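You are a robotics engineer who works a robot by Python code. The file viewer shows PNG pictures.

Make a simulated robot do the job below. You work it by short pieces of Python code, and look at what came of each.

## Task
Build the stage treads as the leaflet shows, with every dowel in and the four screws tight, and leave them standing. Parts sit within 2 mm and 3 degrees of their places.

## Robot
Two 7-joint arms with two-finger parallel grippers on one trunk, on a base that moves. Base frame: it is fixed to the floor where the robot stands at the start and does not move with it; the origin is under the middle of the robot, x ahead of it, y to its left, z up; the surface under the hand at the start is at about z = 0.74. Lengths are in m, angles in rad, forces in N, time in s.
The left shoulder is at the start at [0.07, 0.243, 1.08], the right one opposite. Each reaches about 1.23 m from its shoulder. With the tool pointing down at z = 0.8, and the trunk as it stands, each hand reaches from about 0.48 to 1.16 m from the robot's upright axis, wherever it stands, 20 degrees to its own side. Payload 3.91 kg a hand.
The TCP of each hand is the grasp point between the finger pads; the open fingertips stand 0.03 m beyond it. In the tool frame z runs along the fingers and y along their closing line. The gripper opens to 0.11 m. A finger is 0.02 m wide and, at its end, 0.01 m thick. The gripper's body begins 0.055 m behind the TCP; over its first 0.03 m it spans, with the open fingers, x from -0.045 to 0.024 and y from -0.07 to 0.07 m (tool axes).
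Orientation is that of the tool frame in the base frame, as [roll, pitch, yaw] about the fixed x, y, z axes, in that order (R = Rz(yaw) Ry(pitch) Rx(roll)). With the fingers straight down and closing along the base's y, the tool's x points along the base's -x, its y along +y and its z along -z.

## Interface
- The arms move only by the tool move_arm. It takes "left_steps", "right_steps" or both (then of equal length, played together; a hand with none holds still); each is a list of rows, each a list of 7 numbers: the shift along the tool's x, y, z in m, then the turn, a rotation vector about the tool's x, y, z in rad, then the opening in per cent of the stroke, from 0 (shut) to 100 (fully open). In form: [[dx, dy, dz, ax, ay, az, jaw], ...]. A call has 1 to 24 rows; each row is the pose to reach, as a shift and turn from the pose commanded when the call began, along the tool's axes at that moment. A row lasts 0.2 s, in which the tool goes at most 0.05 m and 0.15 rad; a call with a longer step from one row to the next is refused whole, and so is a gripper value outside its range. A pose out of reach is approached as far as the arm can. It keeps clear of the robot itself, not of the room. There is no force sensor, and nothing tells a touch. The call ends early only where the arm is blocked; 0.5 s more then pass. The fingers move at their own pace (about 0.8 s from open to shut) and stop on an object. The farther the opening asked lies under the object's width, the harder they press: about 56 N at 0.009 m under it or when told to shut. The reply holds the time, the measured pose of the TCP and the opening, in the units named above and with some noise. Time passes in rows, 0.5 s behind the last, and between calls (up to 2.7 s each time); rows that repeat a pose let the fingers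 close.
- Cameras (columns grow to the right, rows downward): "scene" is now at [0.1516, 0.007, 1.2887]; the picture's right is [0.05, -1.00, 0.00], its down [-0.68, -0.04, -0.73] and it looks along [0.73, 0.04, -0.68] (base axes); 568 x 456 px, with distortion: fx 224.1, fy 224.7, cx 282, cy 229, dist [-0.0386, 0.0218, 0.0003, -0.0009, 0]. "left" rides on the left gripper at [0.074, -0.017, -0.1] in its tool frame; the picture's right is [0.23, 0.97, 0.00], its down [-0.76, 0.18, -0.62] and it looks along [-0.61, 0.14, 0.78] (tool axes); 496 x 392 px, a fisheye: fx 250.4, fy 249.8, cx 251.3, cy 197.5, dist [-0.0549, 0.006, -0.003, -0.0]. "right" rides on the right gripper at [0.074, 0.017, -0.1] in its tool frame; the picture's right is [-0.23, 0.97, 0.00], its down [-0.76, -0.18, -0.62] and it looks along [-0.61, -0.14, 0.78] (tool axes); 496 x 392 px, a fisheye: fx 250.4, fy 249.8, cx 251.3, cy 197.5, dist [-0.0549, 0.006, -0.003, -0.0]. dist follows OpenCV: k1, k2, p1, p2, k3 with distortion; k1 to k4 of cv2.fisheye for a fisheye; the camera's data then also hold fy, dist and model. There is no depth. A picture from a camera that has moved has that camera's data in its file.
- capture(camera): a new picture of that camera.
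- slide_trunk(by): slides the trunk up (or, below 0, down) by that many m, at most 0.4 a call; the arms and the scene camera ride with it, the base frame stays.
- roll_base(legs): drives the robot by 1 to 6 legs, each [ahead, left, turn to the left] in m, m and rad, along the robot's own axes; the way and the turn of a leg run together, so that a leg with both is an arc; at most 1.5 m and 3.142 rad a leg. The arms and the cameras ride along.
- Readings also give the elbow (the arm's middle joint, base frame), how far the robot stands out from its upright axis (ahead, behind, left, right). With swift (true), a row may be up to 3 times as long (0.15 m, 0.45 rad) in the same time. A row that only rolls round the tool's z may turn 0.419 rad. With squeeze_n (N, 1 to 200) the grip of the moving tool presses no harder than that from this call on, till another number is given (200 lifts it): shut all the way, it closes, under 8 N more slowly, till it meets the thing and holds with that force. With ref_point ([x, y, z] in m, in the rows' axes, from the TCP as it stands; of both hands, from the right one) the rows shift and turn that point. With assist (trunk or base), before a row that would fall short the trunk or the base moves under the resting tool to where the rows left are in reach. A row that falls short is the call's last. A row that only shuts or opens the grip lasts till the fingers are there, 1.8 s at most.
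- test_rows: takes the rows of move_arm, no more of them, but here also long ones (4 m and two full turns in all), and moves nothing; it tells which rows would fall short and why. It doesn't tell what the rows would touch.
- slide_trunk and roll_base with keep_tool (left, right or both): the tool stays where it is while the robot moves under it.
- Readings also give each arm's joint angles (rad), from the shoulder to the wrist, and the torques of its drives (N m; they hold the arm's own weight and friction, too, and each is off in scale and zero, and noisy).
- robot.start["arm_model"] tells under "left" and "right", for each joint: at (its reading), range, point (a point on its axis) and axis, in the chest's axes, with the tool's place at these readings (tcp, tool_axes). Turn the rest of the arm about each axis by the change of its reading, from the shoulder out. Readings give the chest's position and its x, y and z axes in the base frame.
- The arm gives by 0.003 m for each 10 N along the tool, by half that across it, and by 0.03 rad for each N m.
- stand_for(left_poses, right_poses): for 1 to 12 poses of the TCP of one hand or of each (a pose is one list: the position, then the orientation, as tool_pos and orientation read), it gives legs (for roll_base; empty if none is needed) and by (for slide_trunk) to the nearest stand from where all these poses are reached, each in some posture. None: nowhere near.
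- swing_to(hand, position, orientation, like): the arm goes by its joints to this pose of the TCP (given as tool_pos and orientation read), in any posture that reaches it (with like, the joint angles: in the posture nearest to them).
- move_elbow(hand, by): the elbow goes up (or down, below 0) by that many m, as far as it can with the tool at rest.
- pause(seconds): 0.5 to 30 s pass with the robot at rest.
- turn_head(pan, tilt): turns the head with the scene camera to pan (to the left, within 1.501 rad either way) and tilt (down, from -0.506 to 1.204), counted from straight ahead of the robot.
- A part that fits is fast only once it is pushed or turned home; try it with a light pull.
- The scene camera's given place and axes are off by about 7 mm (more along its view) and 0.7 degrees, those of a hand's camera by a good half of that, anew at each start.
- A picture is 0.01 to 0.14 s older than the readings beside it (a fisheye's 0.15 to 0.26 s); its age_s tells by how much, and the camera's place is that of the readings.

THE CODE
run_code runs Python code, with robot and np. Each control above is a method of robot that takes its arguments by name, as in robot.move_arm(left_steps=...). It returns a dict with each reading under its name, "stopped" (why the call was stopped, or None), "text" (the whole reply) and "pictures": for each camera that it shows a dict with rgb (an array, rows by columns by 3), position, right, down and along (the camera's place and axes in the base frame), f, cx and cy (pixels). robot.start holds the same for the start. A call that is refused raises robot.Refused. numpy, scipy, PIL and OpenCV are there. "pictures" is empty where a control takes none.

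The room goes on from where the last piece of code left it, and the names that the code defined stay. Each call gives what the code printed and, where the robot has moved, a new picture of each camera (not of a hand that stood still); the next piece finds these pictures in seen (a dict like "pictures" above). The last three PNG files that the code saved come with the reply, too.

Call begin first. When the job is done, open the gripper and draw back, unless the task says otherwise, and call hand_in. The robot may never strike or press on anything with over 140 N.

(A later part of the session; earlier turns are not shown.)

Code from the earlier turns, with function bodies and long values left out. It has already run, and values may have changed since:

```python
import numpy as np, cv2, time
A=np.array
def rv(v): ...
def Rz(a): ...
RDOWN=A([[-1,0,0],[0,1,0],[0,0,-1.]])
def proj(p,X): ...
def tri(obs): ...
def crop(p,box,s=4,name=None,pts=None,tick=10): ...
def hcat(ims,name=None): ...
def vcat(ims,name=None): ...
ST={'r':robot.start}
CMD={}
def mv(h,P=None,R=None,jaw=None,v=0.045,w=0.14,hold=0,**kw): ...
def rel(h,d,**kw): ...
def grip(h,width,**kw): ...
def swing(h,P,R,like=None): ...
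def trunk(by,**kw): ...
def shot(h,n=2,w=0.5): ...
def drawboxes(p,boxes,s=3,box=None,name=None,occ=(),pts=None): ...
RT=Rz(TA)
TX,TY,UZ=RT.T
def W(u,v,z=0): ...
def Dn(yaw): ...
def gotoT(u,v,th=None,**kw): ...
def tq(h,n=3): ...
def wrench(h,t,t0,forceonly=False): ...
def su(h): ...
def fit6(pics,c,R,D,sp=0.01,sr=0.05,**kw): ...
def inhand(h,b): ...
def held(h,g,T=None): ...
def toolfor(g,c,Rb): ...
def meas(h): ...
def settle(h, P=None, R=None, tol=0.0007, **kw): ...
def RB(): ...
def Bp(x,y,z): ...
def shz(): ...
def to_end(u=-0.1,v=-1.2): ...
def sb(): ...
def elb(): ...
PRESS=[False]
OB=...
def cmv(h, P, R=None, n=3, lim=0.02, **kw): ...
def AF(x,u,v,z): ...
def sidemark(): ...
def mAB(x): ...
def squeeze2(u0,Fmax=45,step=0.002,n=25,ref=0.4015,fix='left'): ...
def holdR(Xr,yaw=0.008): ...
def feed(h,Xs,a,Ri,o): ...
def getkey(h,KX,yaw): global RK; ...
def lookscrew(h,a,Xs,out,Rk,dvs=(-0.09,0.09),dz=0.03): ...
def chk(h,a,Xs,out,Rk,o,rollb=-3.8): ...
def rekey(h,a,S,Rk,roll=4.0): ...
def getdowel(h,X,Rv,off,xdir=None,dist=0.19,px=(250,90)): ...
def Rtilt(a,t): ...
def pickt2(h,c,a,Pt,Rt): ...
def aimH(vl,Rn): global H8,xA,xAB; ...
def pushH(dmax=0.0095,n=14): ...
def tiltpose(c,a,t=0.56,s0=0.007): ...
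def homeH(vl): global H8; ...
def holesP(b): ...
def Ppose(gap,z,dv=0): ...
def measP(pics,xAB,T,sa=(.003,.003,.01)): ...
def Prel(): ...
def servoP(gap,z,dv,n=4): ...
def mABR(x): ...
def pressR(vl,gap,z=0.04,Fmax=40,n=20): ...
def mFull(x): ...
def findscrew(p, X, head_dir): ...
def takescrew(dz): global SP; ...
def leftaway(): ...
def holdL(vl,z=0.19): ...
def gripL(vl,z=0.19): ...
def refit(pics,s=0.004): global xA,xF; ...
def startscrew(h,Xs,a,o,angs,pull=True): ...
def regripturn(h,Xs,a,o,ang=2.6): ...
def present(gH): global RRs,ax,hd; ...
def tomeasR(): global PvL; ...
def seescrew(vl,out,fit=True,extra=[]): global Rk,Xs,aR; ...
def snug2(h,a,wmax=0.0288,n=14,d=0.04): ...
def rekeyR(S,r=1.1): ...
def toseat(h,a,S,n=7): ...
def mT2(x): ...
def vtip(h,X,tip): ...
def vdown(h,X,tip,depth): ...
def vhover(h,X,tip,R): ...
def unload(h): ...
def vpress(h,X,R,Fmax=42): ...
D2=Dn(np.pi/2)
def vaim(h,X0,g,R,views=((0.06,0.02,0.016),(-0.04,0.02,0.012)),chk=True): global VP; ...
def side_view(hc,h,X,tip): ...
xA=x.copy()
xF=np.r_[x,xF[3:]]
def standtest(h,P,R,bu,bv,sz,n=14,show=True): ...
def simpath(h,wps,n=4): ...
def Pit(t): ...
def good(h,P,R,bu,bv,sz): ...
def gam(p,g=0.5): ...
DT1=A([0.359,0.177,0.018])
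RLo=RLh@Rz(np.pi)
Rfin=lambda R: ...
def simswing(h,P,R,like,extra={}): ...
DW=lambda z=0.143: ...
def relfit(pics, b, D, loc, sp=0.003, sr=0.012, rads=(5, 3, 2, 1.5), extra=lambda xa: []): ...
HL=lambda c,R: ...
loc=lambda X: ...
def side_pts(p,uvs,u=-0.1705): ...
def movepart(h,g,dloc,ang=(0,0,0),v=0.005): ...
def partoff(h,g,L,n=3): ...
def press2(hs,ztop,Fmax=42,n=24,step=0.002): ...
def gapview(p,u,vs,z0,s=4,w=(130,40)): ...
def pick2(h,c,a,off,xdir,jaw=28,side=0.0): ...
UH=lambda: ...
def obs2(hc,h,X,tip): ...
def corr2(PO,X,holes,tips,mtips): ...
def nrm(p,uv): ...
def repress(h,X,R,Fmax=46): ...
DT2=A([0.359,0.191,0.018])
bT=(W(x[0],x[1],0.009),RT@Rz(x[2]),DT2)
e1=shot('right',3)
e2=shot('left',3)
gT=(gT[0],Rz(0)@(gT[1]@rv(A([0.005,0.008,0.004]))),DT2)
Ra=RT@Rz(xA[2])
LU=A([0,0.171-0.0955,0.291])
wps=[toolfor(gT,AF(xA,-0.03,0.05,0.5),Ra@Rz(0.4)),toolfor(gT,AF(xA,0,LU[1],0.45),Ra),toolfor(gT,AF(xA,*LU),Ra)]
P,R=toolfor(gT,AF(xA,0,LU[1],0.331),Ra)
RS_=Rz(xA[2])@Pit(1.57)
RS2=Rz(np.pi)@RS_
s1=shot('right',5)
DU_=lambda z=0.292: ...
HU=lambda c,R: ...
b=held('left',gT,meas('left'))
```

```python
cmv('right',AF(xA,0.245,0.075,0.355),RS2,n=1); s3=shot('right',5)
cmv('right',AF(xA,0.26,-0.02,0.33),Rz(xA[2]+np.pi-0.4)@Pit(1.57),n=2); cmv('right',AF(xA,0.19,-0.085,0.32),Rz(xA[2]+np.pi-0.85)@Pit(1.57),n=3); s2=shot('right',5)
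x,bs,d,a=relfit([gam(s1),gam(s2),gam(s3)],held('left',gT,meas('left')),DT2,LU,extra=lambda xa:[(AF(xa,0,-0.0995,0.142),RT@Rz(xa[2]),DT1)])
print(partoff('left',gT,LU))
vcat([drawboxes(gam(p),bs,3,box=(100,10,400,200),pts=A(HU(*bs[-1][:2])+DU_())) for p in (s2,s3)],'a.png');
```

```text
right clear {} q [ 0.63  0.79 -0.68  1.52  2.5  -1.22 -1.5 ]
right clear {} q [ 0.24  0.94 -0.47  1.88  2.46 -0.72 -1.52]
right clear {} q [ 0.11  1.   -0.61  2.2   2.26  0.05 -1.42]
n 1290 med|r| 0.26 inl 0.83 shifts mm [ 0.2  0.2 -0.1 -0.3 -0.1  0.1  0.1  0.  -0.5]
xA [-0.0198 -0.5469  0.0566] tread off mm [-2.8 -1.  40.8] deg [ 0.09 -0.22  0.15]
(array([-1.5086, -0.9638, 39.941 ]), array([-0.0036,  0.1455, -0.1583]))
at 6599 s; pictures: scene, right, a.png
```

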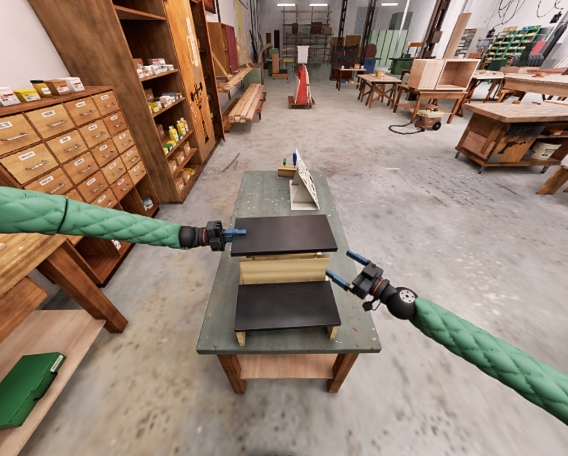

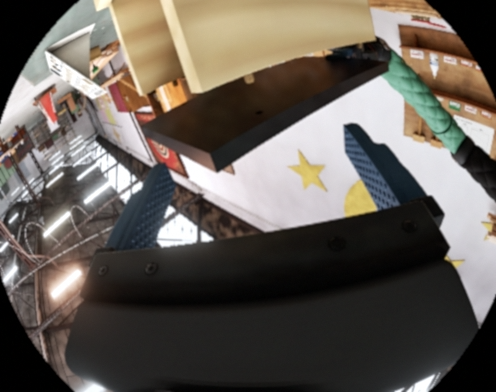

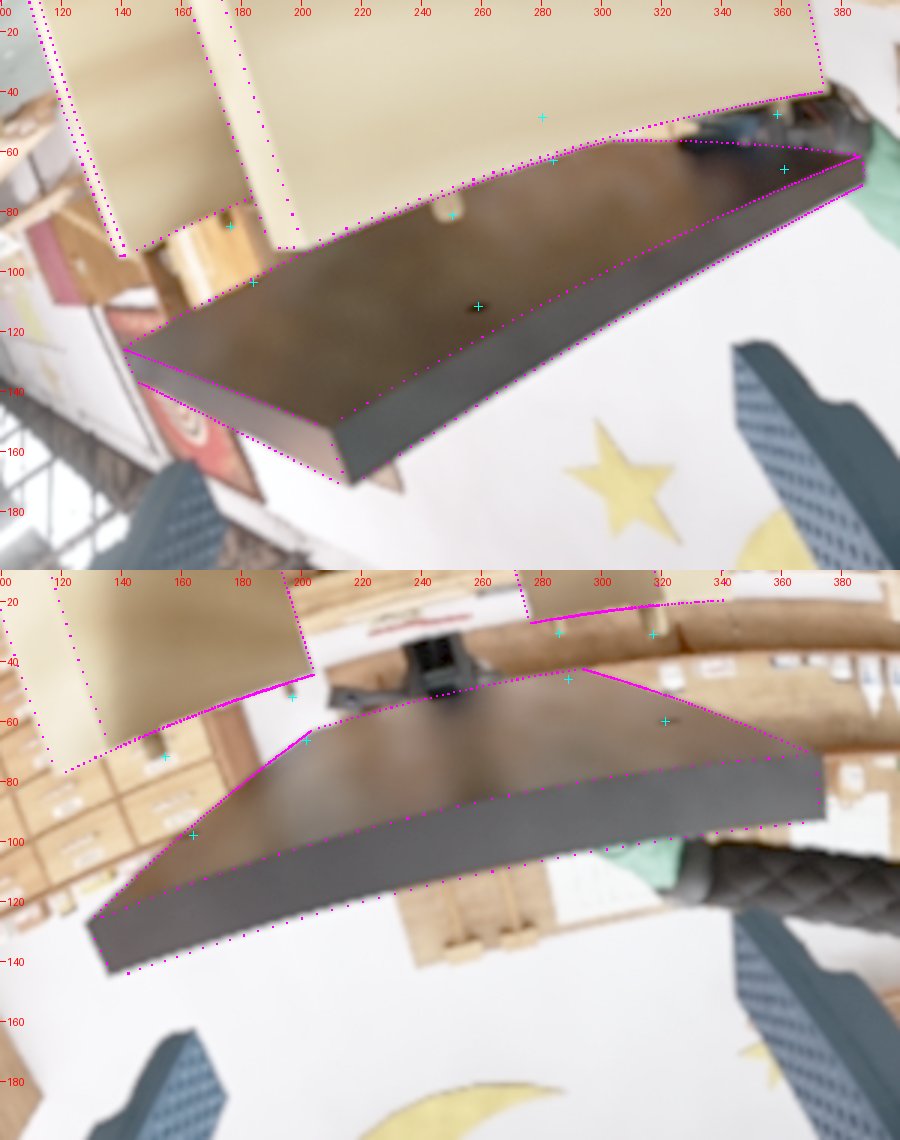

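```python
o0,a0=partoff('left',gT,LU); oT=o0-d*1000; aT=a0-np.degrees(a); print('target in arm terms',oT.round(1),aT.round(2))
def servo(h,g,L,o_t,a_t,n=3):
    for i in range(n):
        oo=[partoff(h,g,L) for k in range(2)]; o=np.mean([k[0] for k in oo],0); an=np.mean([k[1] for k in oo],0)
        e=(A(o_t)-o)/1000; ea=np.radians(A(a_t)-an)
        if np.abs(e).max()<0.0006 and np.abs(ea).max()<0.002: break
        k=1.0 if i==0 else 0.7; movepart(h,g,e*k,ea*k,v=0.005)
    o,an=partoff(h,g,L); print('left over',(o-o_t).round(1),(an-a_t).round(2))
servo('left',gT,LU,oT+[0,0,19],aT,4); OB['T']=held('left',gT)
cmv('right',AF(xA,0.19,-0.085,0.315),n=1); s2=shot('right',6)
cmv('right',AF(xA,0.26,-0.02,0.33),Rz(xA[2]+np.pi-0.4)@Pit(1.57),n=2); cmv('right',AF(xA,0.235,0.075,0.33),RS2,n=2); s3=shot('right',6)
def zz(p,X,s=9,w=(16,20)): c=proj(p,X)[0]; return crop(gam(p,0.45),np.r_[c-w,c+w],s)
D4=DU_(0.294); vcat([hcat([zz(s2,D4[k]) for k in (2,3,0)]),hcat([zz(s3,D4[k]) for k in (2,3,0,1)])],'a.png');
```

```text
target in arm terms [ 1.3  0.  -0.8] [-0.1   0.36 -0.31]
left over [ 0.1  1.2 -1.1] [-0.1   0.06  0.2 ]
right clear {} q [ 0.09  0.99 -0.59  2.19  2.25  0.04 -1.42]
right clear {} q [ 0.22  0.92 -0.44  1.88  2.44 -0.73 -1.5 ]
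right clear {} q [ 0.58  0.73 -0.62  1.5   2.43 -1.24 -1.5 ]
at 6609 s; pictures: scene, right, left, a.png
```

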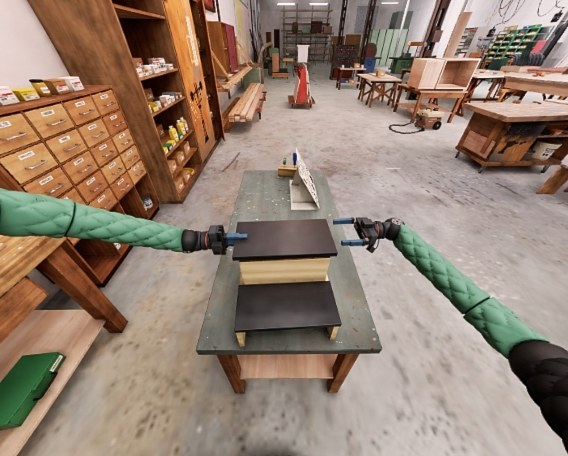

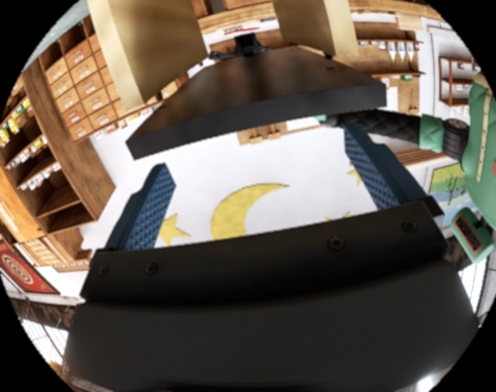

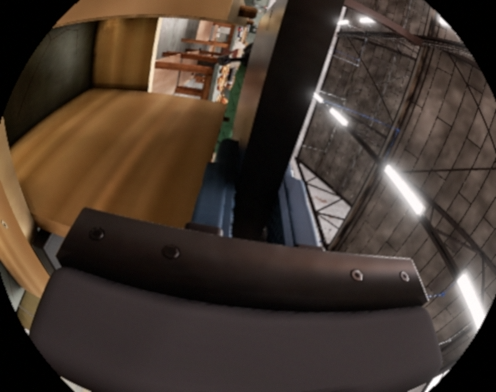

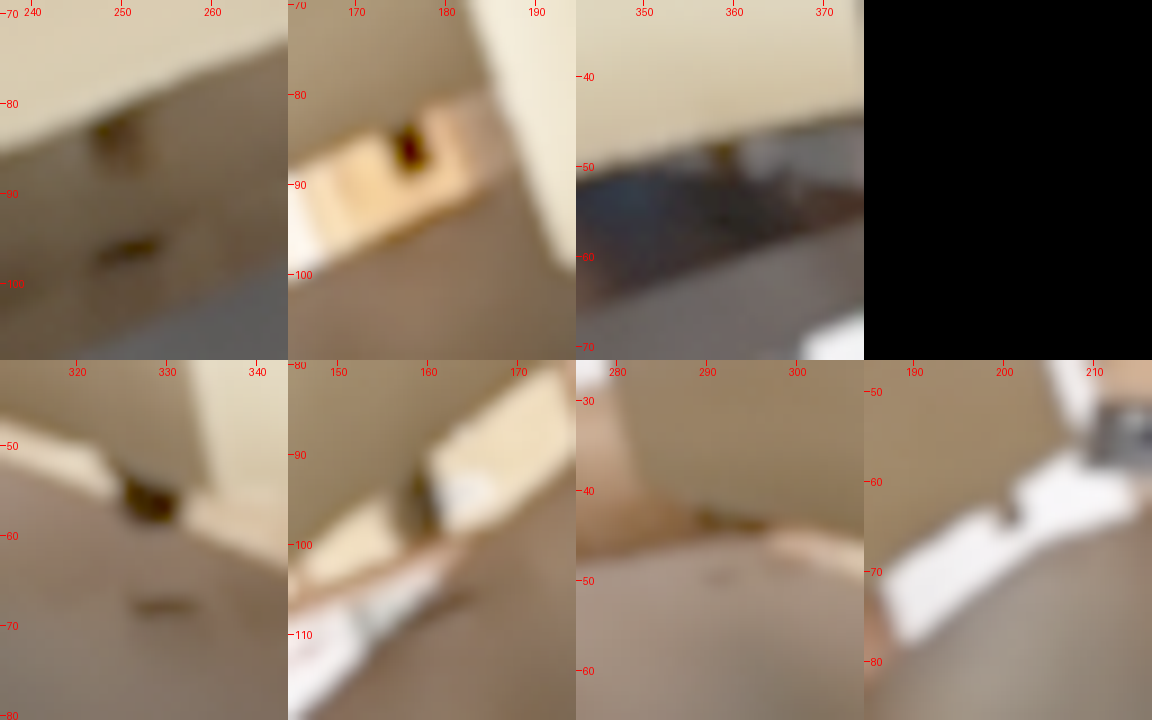

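```python
for nm,a_,b_ in (('hole AR',(250.8,96.2),(329.5,68)),('dowel AR',(249.8,87.3),(328.3,57.8))):
    X,e=tri([(s2,a_),(s3,b_)]); print(nm,loc(X).round(4),np.round(e,1).ravel())
print('right',[q.round(4) for q in side_pts(s3,[(329.5,68),(328.3,57.8),(162.3,106.6),(159.7,98.8)],0.109)])
print('left',[q.round(4) for q in side_pts(s3,[(291.3,49.7),(290.3,44.3),(200.8,64.5)],-0.109)])
x,bs,d2,a2=relfit([gam(s2),gam(s3)],held('left',gT,meas('left')),DT2,LU,extra=lambda xa:[(AF(xa,0,-0.0995,0.142),RT@Rz(xa[2]),DT1)]); print(partoff('left',gT,LU)); print(xF)
```

```text
hole AR [0.113  0.0012 0.3001] [ 0.   0.3 -0.1 -0.3]
dowel AR [0.1121 0.0003 0.2909] [-0.1 -0.4  0.2  0.4]
right [array([ 0.109 , -0.    ,  0.3012]), array([ 0.109 , -0.0005,  0.291 ]), array([0.109 , 0.1634, 0.3006]), array([0.109 , 0.163 , 0.2919])]
left [array([-0.109 ,  0.0022,  0.3011]), array([-0.109 ,  0.0018,  0.2906]), array([-0.109 ,  0.1618,  0.2896])]
n 743 med|r| 0.23 inl 0.89 shifts mm [ 0.1 -0.   0.3 -0.   0.1 -0.2]
xA [-0.0189 -0.548   0.0575] tread off mm [-0.6  1.8 19. ] deg [ 0.46  0.05 -0.13]
(array([ 1.1117,  1.0955, 18.4011]), array([-0.055 ,  0.3353, -0.4585]))
[-0.0204 -0.5489  0.0577  0.0071  0.0002 -0.0007  0.0062  0.0031 -0.0006  0.0003  0.0016  0.0019 -0.0013]
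at 6609 s; pictures: none, as the robot has not moved
```

```python
o0,a0=partoff('left',gT,LU); tgt=o0[:2]+A([-0.7,-0.5]); z0=o0[2]-18.8
movepart('left',gT,[-0.0007,-0.0005,-0.004]); t0=tq('left',2); PRESS[0]=True
for i in range(14):
    o,a=partoff('left',gT,LU); fr_=(o[2]-z0)>10; e=(tgt-o[:2])/1000*(0.7 if fr_ else 0); ea=np.radians(a0-a)*(0.5 if fr_ else 0)
    movepart('left',gT,[e[0],e[1],-0.0015],ea,v=0.003); Wn=wrench('left',tq('left',1),t0,True); o,a=partoff('left',gT,LU)
    print((o-np.r_[tgt,z0]).round(1),(a-a0).round(2),'F',(Wn[:3]@Ra).round(1))
    if Wn[2]>9: break
PRESS[0]=False
cmv('right',AF(xA,0.245,0.075,0.352),RS2,n=1); s3=shot('right',6)
crop(gam(s3),(110,5,390,135),4).save('a.png')
```

```text
[-0.8 -0.6 12. ] [ 0.06 -0.01 -0.01] F [-2.4  0.2 -0.9]
[ 0.7  0.6 10.3] [ 0.04  0.01 -0.07] F [ 1.4  1.9 -1.3]
[ 0.6 -0.5  9.8] [ 0.    0.01 -0.12] F [-1.  -3.7  0. ]
[-0.9 -1.   8.2] [ 0.06 -0.08 -0.15] F [ 0.9 -0.4 -0.7]
[ 0.3 -0.5  7.8] [ 0.14 -0.23 -0.25] F [ 0.2 -3.1  2.3]
[-0.2 -1.7  7. ] [ 0.25 -0.3  -0.1 ] F [ 2.9 -1.6  1.4]
[ 0.6 -1.4  6.3] [ 0.25 -0.4  -0.12] F [ 1.3 -5.2  3.2]
[ 0.4 -1.6  5.9] [ 0.34 -0.49 -0.03] F [ 0.2 -3.5  9.4]
right clear {} q [ 0.59  0.75 -0.6   1.51  2.44 -1.25 -1.46]
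at 6621 s; pictures: scene, right, left, a.png
```

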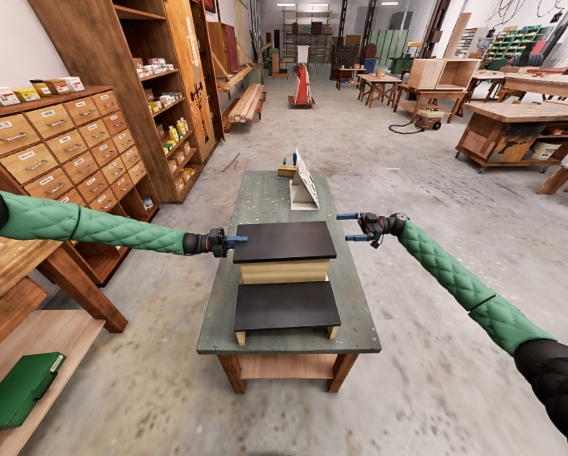

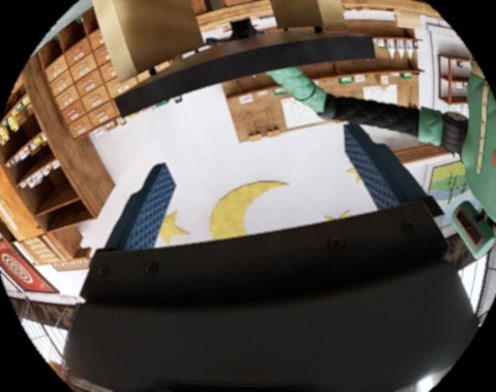

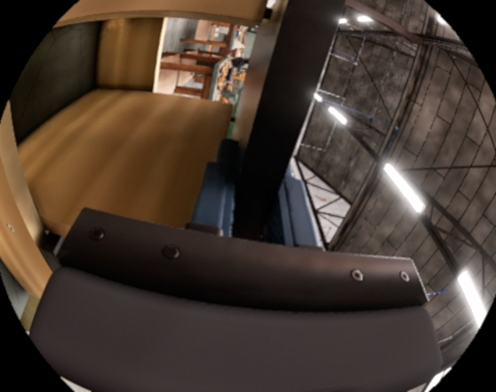

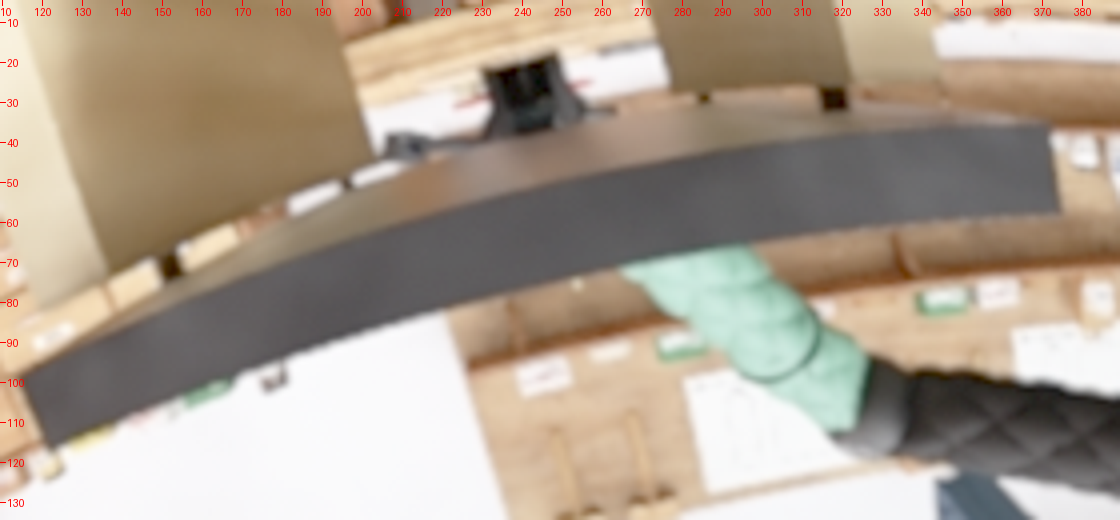

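```python
unload('left'); grip('left',0.05); rel('left',-CMD['left'][1][:,2]*0.09,v=0.012)
OB['T']=(AF(xA,0,LU[1],0.297),Ra.copy(),DT2); DA=Rz(xA[2])@Dn(np.pi/2)
cmv('left',W(-0.4,-0.55,0.45),n=3,jaw=0)
q1,wst=simswing('left',W(-0.4,-0.56,0.46),D2,[1.1,1.0,-1.1,2.1,1.4,-1.7,1.0]); assert wst>0.06
swing('left',W(-0.4,-0.56,0.46),D2,like=q1); su('left')
cmv('right',AF(xA,0.3,0.04,0.38),Rz(np.pi-0.4)@Pit(1.2),jaw=0); cmv('right',AF(xA,0.28,0.04,0.42),Rz(np.pi-0.6)@Pit(0.4)); cmv('right',AF(xA,0.115,0.081,0.39),DA)
cmv('left',AF(xA,-0.115,0.081,0.39),DA)
```

```text
left clear {} q [ 1.94  1.21 -2.43  1.78 -2.81 -1.1   2.55]
swing to [ 1.15  1.1  -1.07  1.99  1.45 -1.76  0.83] e 0.0000 worst clearance 0.228
left uvz [-0.401  -0.5595  0.4593] err mm [0. 0. 0.] deg [0. 0. 0.] w 0.0000 q [ 1.14  1.11 -1.04  2.01  1.45 -1.77  0.85]
right clear {} q [ 0.59  1.07 -0.71  1.85  2.09 -0.73 -1.02]
right clear {} q [ 1.08  1.02 -1.06  1.94  1.42 -1.34 -0.14]
right clear {} q [ 1.19  0.61 -1.19  1.75  1.28 -1.77  0.98]
left clear {} q [ 1.17  0.62 -1.16  1.8   1.28 -1.8   1.14]
at 6652 s; pictures: scene, right, left
```

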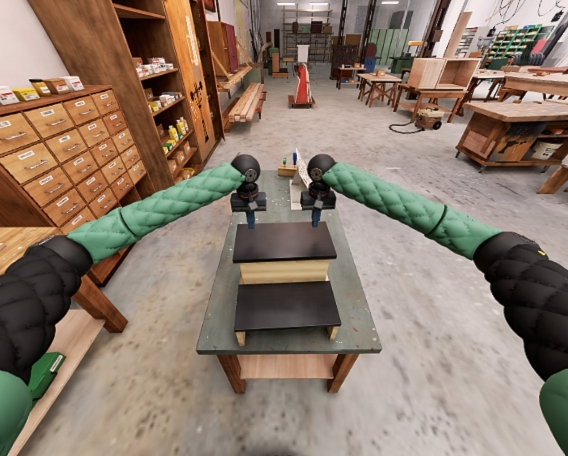

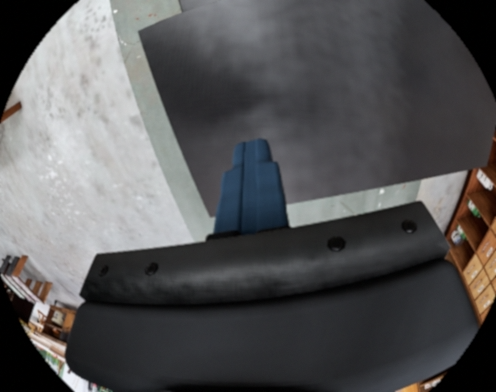

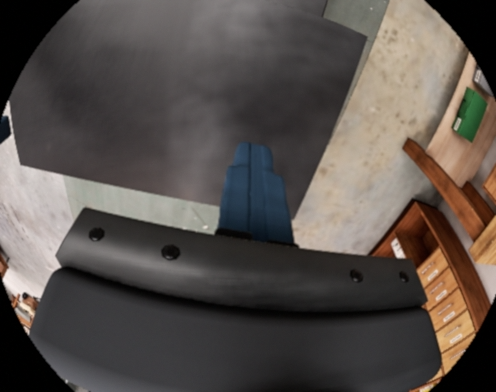

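```python
for h,s in (('left',-1),('right',1)): mv(h,AF(xA,s*0.112,0.081,0.35),DA,v=0.015); settle(h,AF(xA,s*0.112,0.081,0.34),DA,v=0.008)
press2(('left','right'),0.300,Fmax=43,step=0.0022)
```

```text
left gap/F 8.3/1 6.8/-0 6.0/5 5.7/10 5.4/11 4.1/19 3.6/20 3.0/27 2.4/30 1.2/32 0.5/35 0.2/40 -0.2/48
right gap/F 9.5/0 8.1/1 5.5/1 5.4/5 5.3/9 3.6/13 3.3/16 2.5/19 1.8/22 1.7/25 0.9/29 -0.8/31 -0.5/36 -0.6/40 0.1/44
left uvz [-0.1366 -0.4743  0.3303] err mm [ 0.2  0.2 18.9] deg [ 0.18 -0.14  0.27] w 0.0000 q [ 1.1   0.6  -1.19  1.74  1.2  -1.72  1.11]
right uvz [ 0.0872 -0.4618  0.33  ] err mm [ 0.5 -0.3 23. ] deg [ 0.28  0.05 -0.14] w 0.0003 q [ 1.13  0.6  -1.22  1.71  1.22 -1.7   0.96]
at 6694 s; pictures: scene, right, left
```

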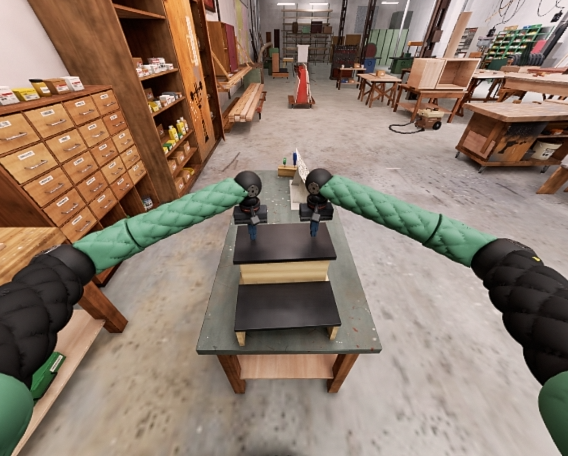

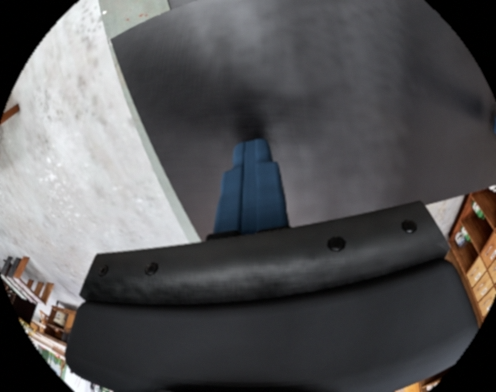

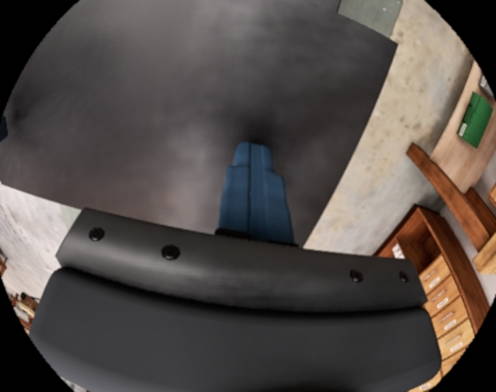

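```python
for vv in (0.004,0.154):
    for h,s in (('left',-1),('right',1)):
        mv(h,AF(xA,s*0.11,vv,0.345),DA,v=0.015); settle(h,AF(xA,s*0.11,vv,0.334),DA,v=0.008)
    print('v',vv); press2(('left','right'),0.300,Fmax=43,step=0.0025)
```

```text
v 0.004
left gap/F 2.6/0 0.6/-1 0.1/6 0.1/12 0.1/18 0.0/24 -0.8/32 -0.2/38 -1.1/44
right gap/F 1.1/-1 0.1/-0 -0.4/6 -0.5/10 -0.5/14 -0.6/22 -0.6/26 -0.6/32 -0.6/36 -0.6/43 -0.6/46
left uvz [-0.1295 -0.5534  0.3296] err mm [ 0.9 -2.2 18.1] deg [ 0.52 -0.06 -0.19] w 0.0000 q [ 1.07  0.66 -1.2   1.94  1.2  -1.74  1.23]
right uvz [ 0.0913 -0.5378  0.3301] err mm [ 2.1  0.7 23.6] deg [ 0.17  0.1  -0.14] w 0.0003 q [ 1.09  0.68 -1.23  1.9   1.23 -1.71  1.08]
v 0.154
left gap/F 1.9/-1 0.8/0 0.7/7 0.7/11 0.7/19 0.7/22 0.6/30 0.3/33 0.8/39 0.7/46
right gap/F 0.9/-0 0.5/2 0.4/8 0.3/13 0.3/17 0.3/21 0.3/25 0.1/31 -0.3/35 -0.4/39 -0.4/45
left uvz [-0.1391 -0.4018  0.3305] err mm [-0.  -0.4 21.5] deg [0.04 0.27 0.04] w 0.0000 q [ 1.15  0.53 -1.2   1.55  1.2  -1.7   0.99]
right uvz [ 0.0813 -0.3864  0.33  ] err mm [ 0.7  2.4 23.5] deg [ 0.17 -0.01 -0.14] w 0.0003 q [ 1.18  0.51 -1.23  1.5   1.22 -1.68  0.85]
at 6769 s; pictures: scene, right, left
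```

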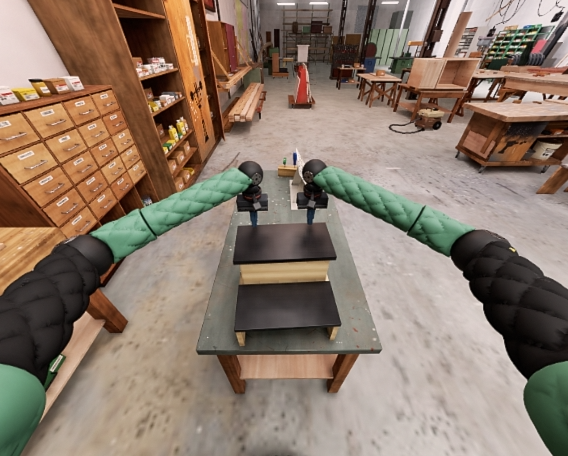

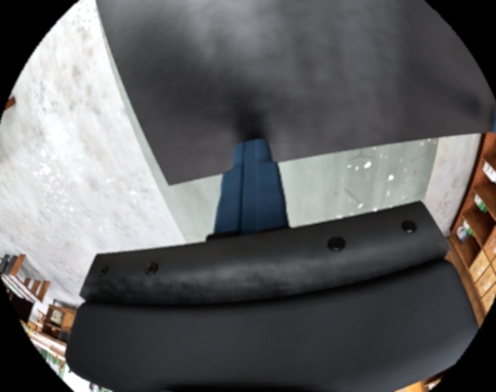

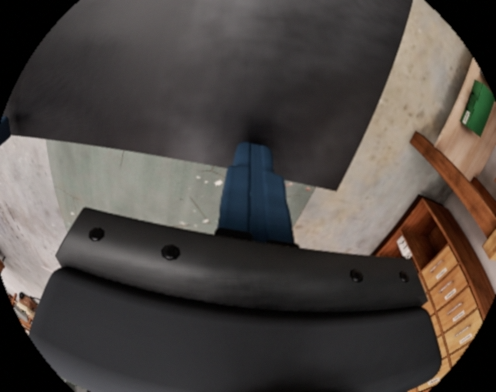

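```python
OB['T']=(AF(xA,0,LU[1],0.291),Ra.copy(),DT2)
cmv('left',AF(xA,-0.2,0.06,0.40),DA,n=1); cmv('right',AF(xA,0.2,0.06,0.40),DA,n=1)
cmv('left',AF(xA,-0.31,0.03,0.41),Rz(0.6)@Pit(0.4),jaw=100); cmv('left',AF(xA,-0.3,0.03,0.37),Rz(0.5)@Pit(1.0)); cmv('left',AF(xA,-0.28,0.04,0.36),Rz(0.3)@Pit(1.57)); cmv('left',AF(xA,-0.225,0.07,0.356),RS_); s1=shot('left',5)
cmv('right',AF(xA,0.31,0.03,0.41),Rz(np.pi-0.6)@Pit(0.4),jaw=100); cmv('right',AF(xA,0.3,0.03,0.37),Rz(np.pi-0.5)@Pit(1.0)); cmv('right',AF(xA,0.28,0.04,0.36),Rz(np.pi-0.3)@Pit(1.57)); cmv('right',AF(xA,0.225,0.07,0.356),RS2); s2=shot('right',5)
print(loc(s1['position']),loc(s2['position']))
vcat([crop(gam(s1,0.7),(90,0,420,130),4),crop(gam(s2,0.7),(80,0,410,130),4)],'a.png');
```

```text
left clear {} q [ 1.14  0.77 -1.12  1.9   1.31 -1.79  1.09]
right clear {} q [ 1.18  0.77 -1.16  1.83  1.32 -1.76  0.92]
left clear {} q [ 1.01  1.12 -1.02  2.06  1.41 -1.31 -0.1 ]
left clear {} q [ 0.72  1.21 -0.91  2.04  1.73 -0.63 -0.58]
left clear {} q [ 0.32  0.95 -0.49  1.86  2.47 -0.75 -1.47]
left clear {} q [ 0.52  0.83 -0.62  1.7   2.45 -1.   -1.46]
right clear {} q [ 1.06  1.08 -1.05  1.96  1.43 -1.3  -0.18]
right clear {} q [ 0.74  1.16 -0.91  1.94  1.8  -0.68 -0.68]
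right clear {} q [ 0.39  0.91 -0.51  1.75  2.46 -0.83 -1.47]
right clear {} q [ 0.6   0.77 -0.65  1.56  2.46 -1.19 -1.48]
[-0.3241  0.0522  0.2862] [0.3286 0.0545 0.2837]
at 6797 s; pictures: scene, right, left, a.png
```

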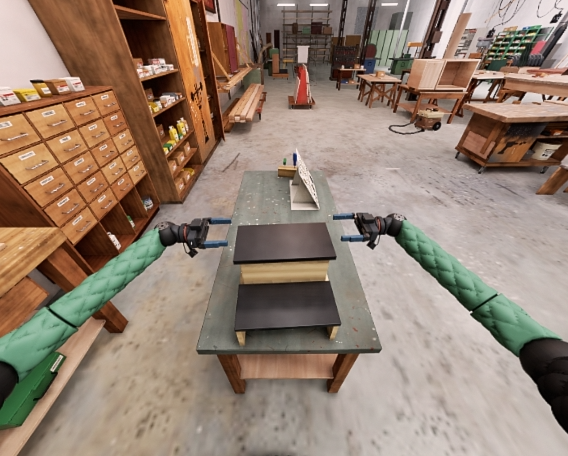

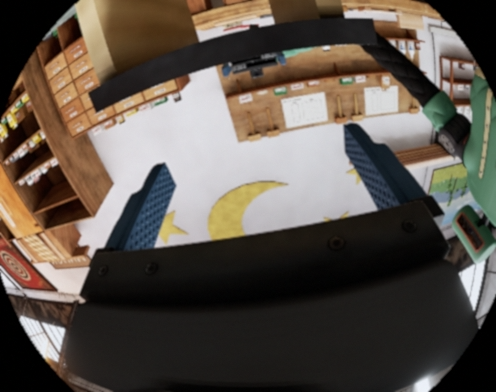

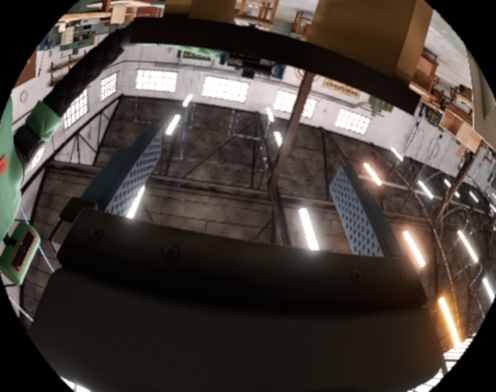

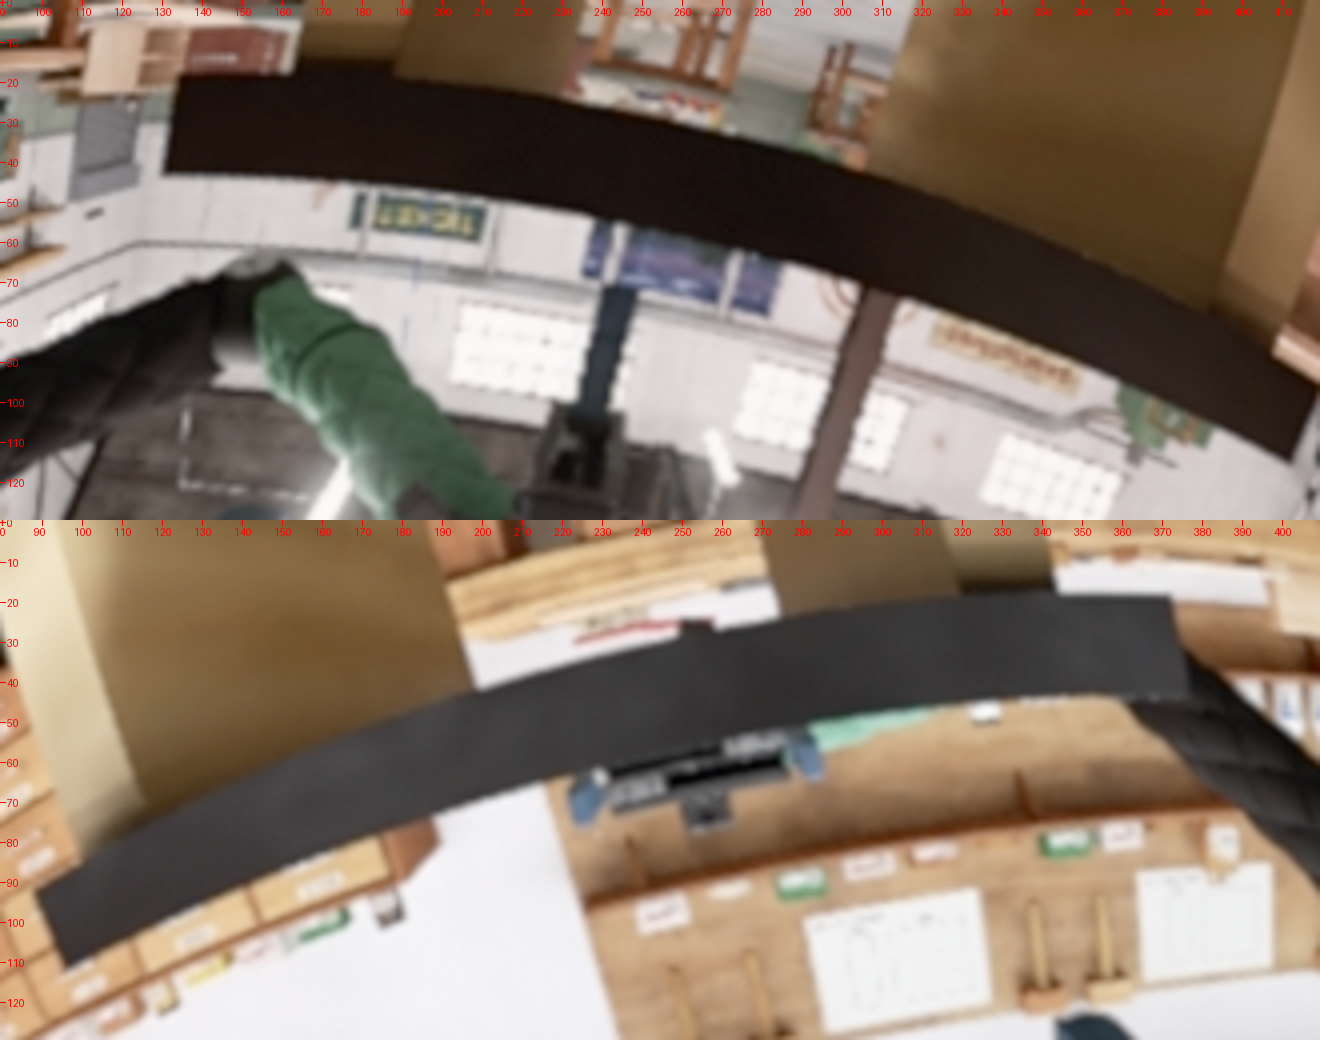

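```python
ims=[]
for dz in (-0.0045,-0.004):
    rel('left',UZ*dz,hold=1); rel('right',UZ*dz*0.8,hold=1); s1=shot('left',5); s2=shot('right',5); print(loc(s1['position']),loc(s2['position']))
    ims+= [crop(gam(s1,0.6),(130,5,420,105),4),crop(gam(s2,0.6),(80,5,370,105),4)]
vcat(ims,'a.png');
```

```text
[-0.3249  0.0532  0.2811] [0.33   0.0547 0.2805]
[-0.3255  0.0524  0.2777] [0.3296 0.055  0.2781]
at 6802 s; pictures: scene, right, left, a.png
```

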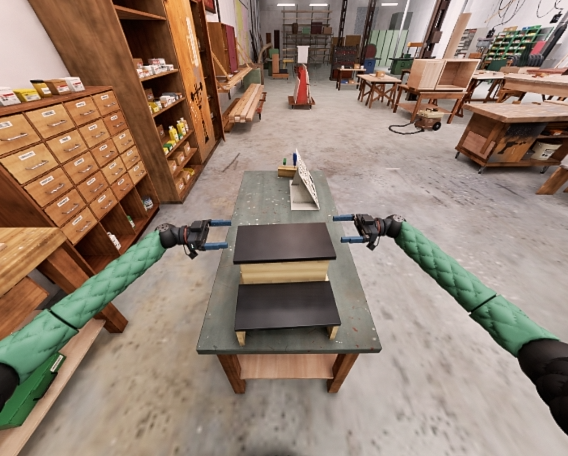

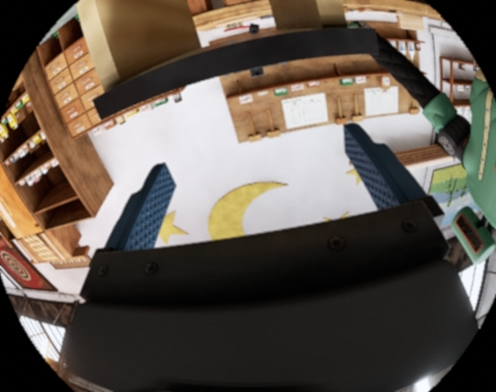

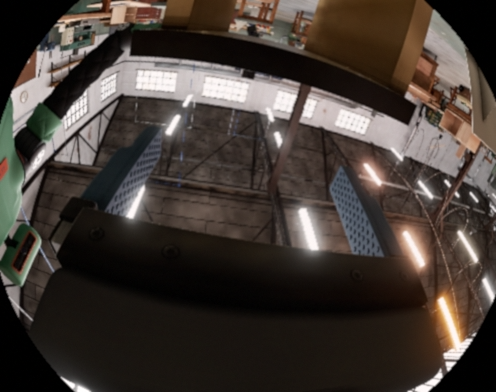

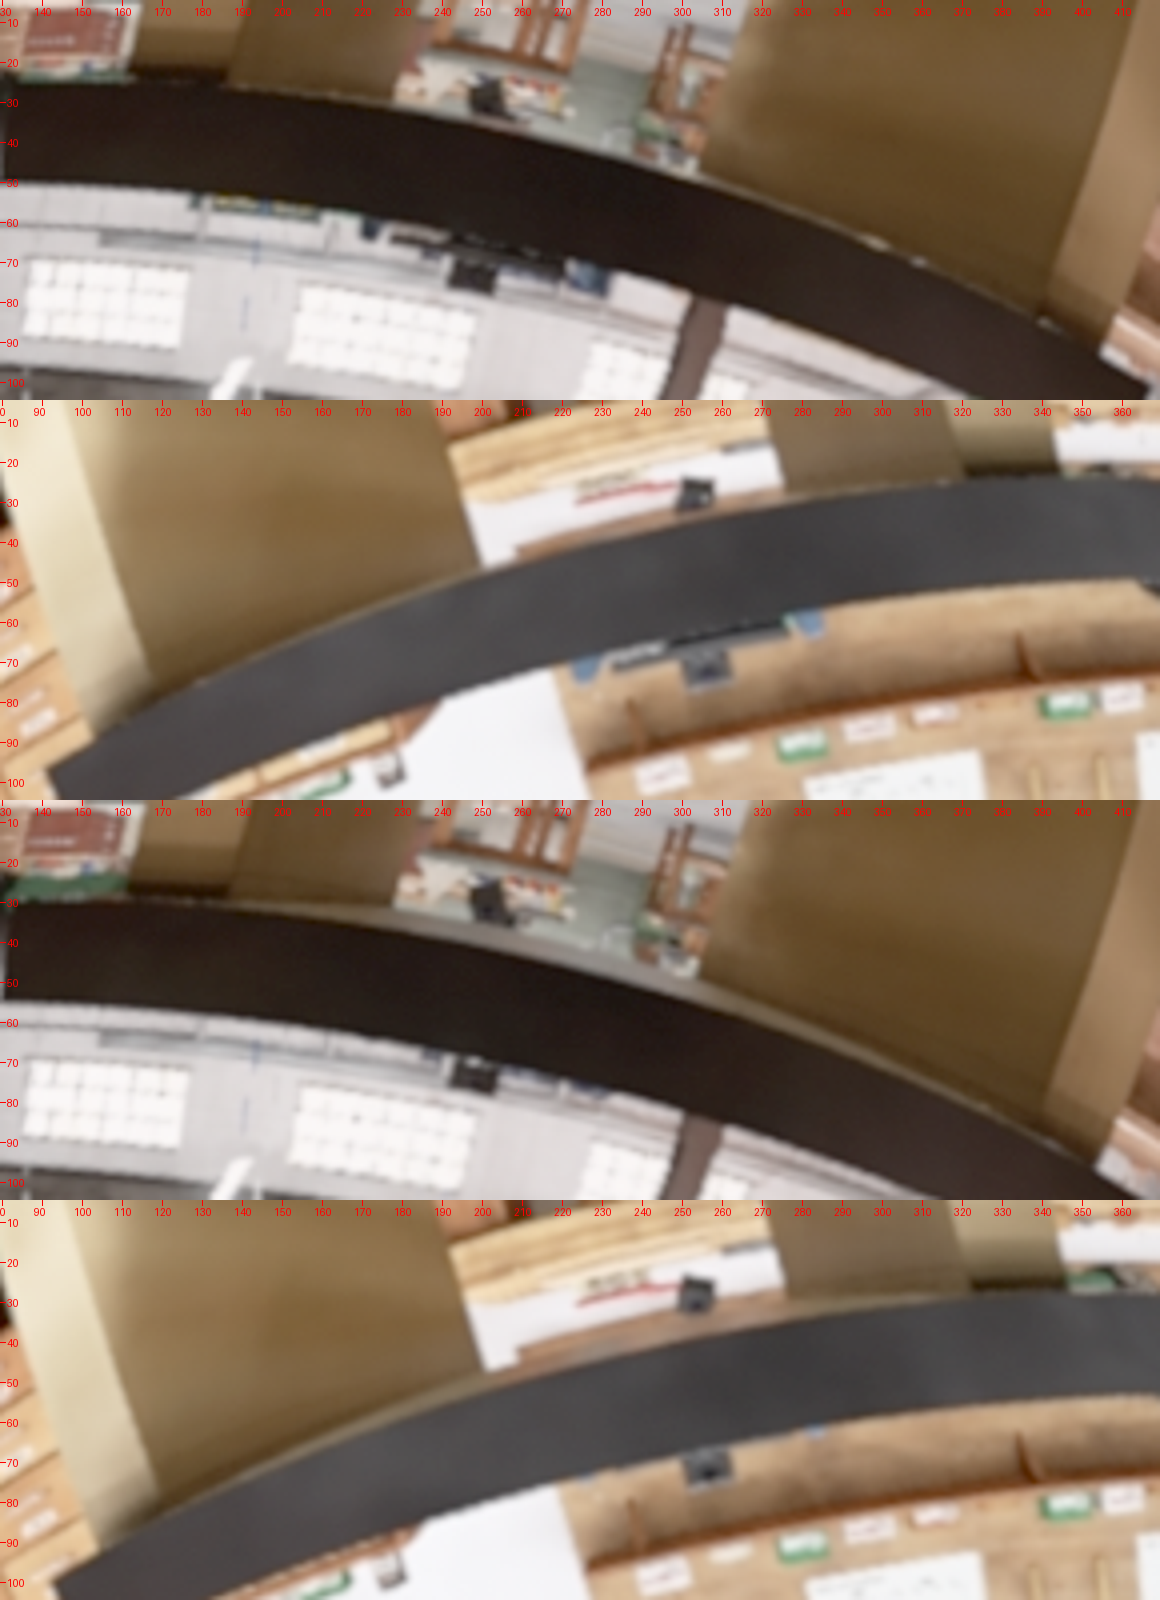

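```python
cmv('left',AF(xA,-0.3,0.04,0.38),Rz(0.4)@Pit(1.2),jaw=0); cmv('left',AF(xA,-0.28,0.04,0.42),Rz(0.6)@Pit(0.4))
cmv('right',AF(xA,0.3,0.04,0.38),Rz(np.pi-0.4)@Pit(1.2),jaw=0); cmv('right',AF(xA,0.28,0.04,0.42),Rz(np.pi-0.6)@Pit(0.4))
DL=Rz(xA[2])@Dn(0); DR=Rz(xA[2])@Dn(np.pi)
cmv('left',AF(xA,-0.165,0.15,0.37),DL); cmv('right',AF(xA,0.1,0.15,0.38),DR); cmv('right',AF(xA,-0.035,0.15,0.37),DR,n=3); su('left'); su('right'); elb()
```

```text
left clear {} q [ 0.58  1.17 -0.76  1.97  2.1  -0.62 -1.  ]
left clear {} q [ 1.09  1.07 -1.08  2.05  1.4  -1.32 -0.06]
right clear {} q [ 0.61  1.1  -0.74  1.86  2.12 -0.7  -1.05]
right clear {} q [ 1.11  1.04 -1.09  1.95  1.43 -1.32 -0.14]
left clear {} q [ 1.26  0.66 -1.29  1.64  1.33 -1.67 -0.58]
right clear {} q [ 1.31  0.54 -1.32  1.57  1.33 -1.67 -0.65]
right clear {} q [ 1.31  0.35 -1.36  1.49  1.3  -1.66 -0.53]
left uvz [-0.1938 -0.4074  0.3716] err mm [-0.1  1.2  1.6] deg [-0.21 -0.01 -0.03] w 0.0000 q [ 1.26  0.66 -1.29  1.64  1.32 -1.67 -0.57]
right uvz [-0.0635 -0.4014  0.3692] err mm [ 0.5 -0.2 -0.8] deg [ 0.39 -0.21 -0.12] w 0.0000 q [ 1.31  0.35 -1.36  1.49  1.3  -1.66 -0.53]
elbows [-0.57 -0.74  0.53] [ 0.37 -0.68  0.53] [0.906, 0.27, 0.64, 0.478]
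at 6825 s; pictures: scene, right, left
```

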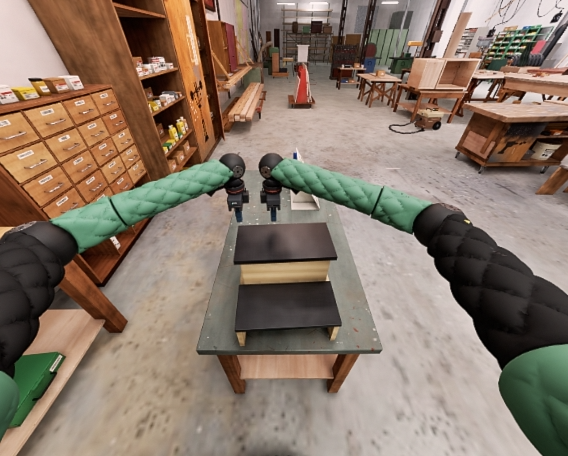

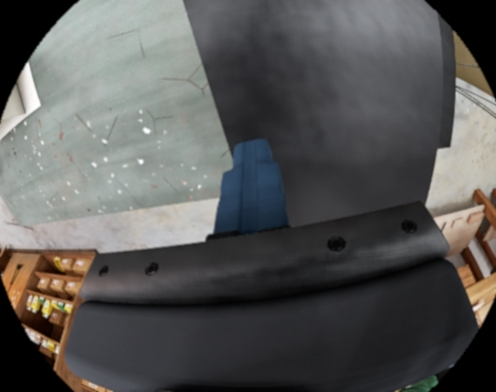

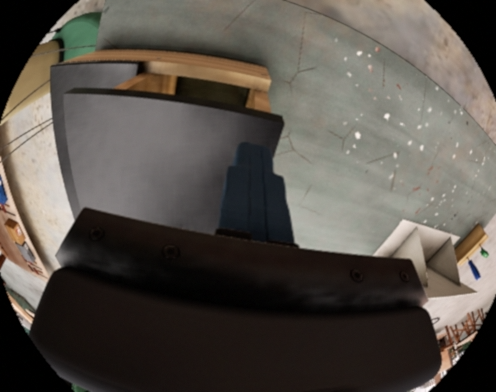

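```python
def corner(ul,ur,vv,Fmax=42):
    for h,u,R in (('left',ul,DL),('right',ur,DR)):
        mv(h,AF(xA,u,vv,0.345),R,v=0.015); settle(h,AF(xA,u,vv,0.334),R,v=0.008)
    print('corner',ul,ur,vv); press2(('left','right'),0.300,Fmax=Fmax,step=0.003)
corner(-0.165,-0.035,0.148); corner(-0.165,-0.035,0.012)
```

```text
corner -0.165 -0.035 0.148
left gap/F 0.6/1 -0.7/5 -1.1/16 -1.0/21 -1.1/27 -1.2/34 -1.2/38 -1.2/44
right gap/F 1.2/0 -0.2/4 -0.2/9 -0.2/16 -0.3/22 -0.3/28 -0.1/32 -0.1/39 -0.1/46
left uvz [-0.1941 -0.4116  0.3287] err mm [-0.5 -1.  18.7] deg [ 0.43  0.14 -0.03] w 0.0000 q [ 1.23  0.65 -1.31  1.6   1.29 -1.61 -0.6 ]
right uvz [-0.0638 -0.4031  0.3297] err mm [ 0.1  0.1 22.7] deg [ 0.15  0.01 -0.07] w 0.0000 q [ 1.28  0.33 -1.38  1.43  1.28 -1.62 -0.56]
corner -0.165 -0.035 0.012
left gap/F 1.8/-1 -0.5/6 -1.1/12 -1.1/19 -1.1/27 -1.1/34 -1.1/40 -1.2/48
right gap/F 1.6/1 0.3/4 0.3/10 0.2/17 0.2/23 0.2/31 0.1/37 0.1/45
left uvz [-0.1859 -0.5459  0.3295] err mm [-0.1  0.5 19.5] deg [0.32 0.08 0.14] w 0.0000 q [ 1.16  0.77 -1.32  1.94  1.28 -1.63 -0.38]
right uvz [-0.0555 -0.5377  0.33  ] err mm [ 0.6  1.2 20. ] deg [ 0.15  0.07 -0.01] w 0.0000 q [ 1.22  0.45 -1.39  1.8   1.26 -1.66 -0.33]
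at 6887 s; pictures: scene, right, left
```

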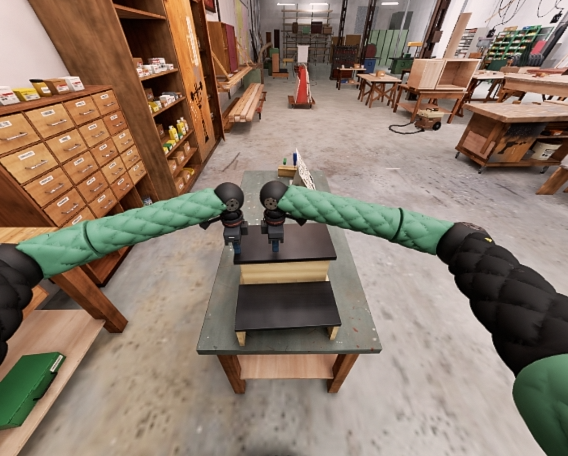

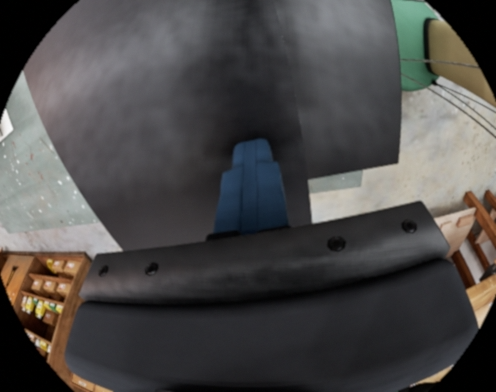

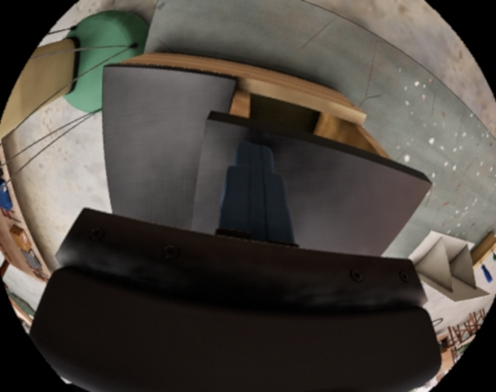

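```python
cmv('right',AF(xA,-0.03,0.012,0.36),DR,n=1); cmv('left',AF(xA,-0.165,0.012,0.36),DL,n=1)
cmv('right',AF(xA,0.165,0.012,0.36),DR,n=2); cmv('left',AF(xA,0.035,0.012,0.36),DL,n=3)
corner(0.035,0.165,0.012); corner(0.035,0.165,0.148)
```

```text
right clear {} q [ 1.24  0.47 -1.36  1.84  1.3  -1.7  -0.31]
left clear {} q [ 1.2   0.78 -1.3   1.98  1.32 -1.68 -0.36]
right clear {} q [ 1.23  0.79 -1.32  1.93  1.34 -1.64 -0.53]
left clear {} q [ 1.23  0.42 -1.34  1.81  1.28 -1.73 -0.18]
corner 0.035 0.165 0.012
left gap/F 1.3/-0 -0.2/1 -0.3/12 -0.9/21 -0.9/25 -1.0/32 -1.1/43
right gap/F 0.8/0 0.4/7 0.3/14 0.2/20 0.2/27 0.2/33 0.2/40 0.2/47
left uvz [ 0.0134 -0.5357  0.3294] err mm [-0.5 -0.9 16.4] deg [ 0.15 -0.05 -0.26] w 0.0000 q [ 1.2   0.43 -1.37  1.78  1.25 -1.68 -0.21]
right uvz [ 0.1434 -0.5268  0.3301] err mm [-0.2  0.6 20.1] deg [ 0.17 -0.28  0.45] w 0.0000 q [ 1.19  0.77 -1.34  1.9   1.3  -1.62 -0.56]
corner 0.035 0.165 0.148
left gap/F 0.5/1 -0.6/4 -0.6/14 -0.4/20 -0.4/29 -0.5/34 -0.5/41 -0.5/45
right gap/F 1.4/1 -0.1/3 -0.1/11 -0.1/15 -0.2/21 -0.3/27 -0.3/33 -0.3/38 -0.3/45
left uvz [ 0.0045 -0.399   0.3295] err mm [-1.6  0.1 19.5] deg [ 0.15  0.07 -0.2 ] w 0.0000 q [ 1.26  0.34 -1.36  1.43  1.26 -1.63 -0.46]
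right uvz [ 0.1346 -0.3899  0.3293] err mm [-1.2  1.7 22.3] deg [ 0.09  0.01 -0.12] w 0.0000 q [ 1.25  0.61 -1.34  1.53  1.31 -1.6  -0.75]
at 6959 s; pictures: scene, right, left
```

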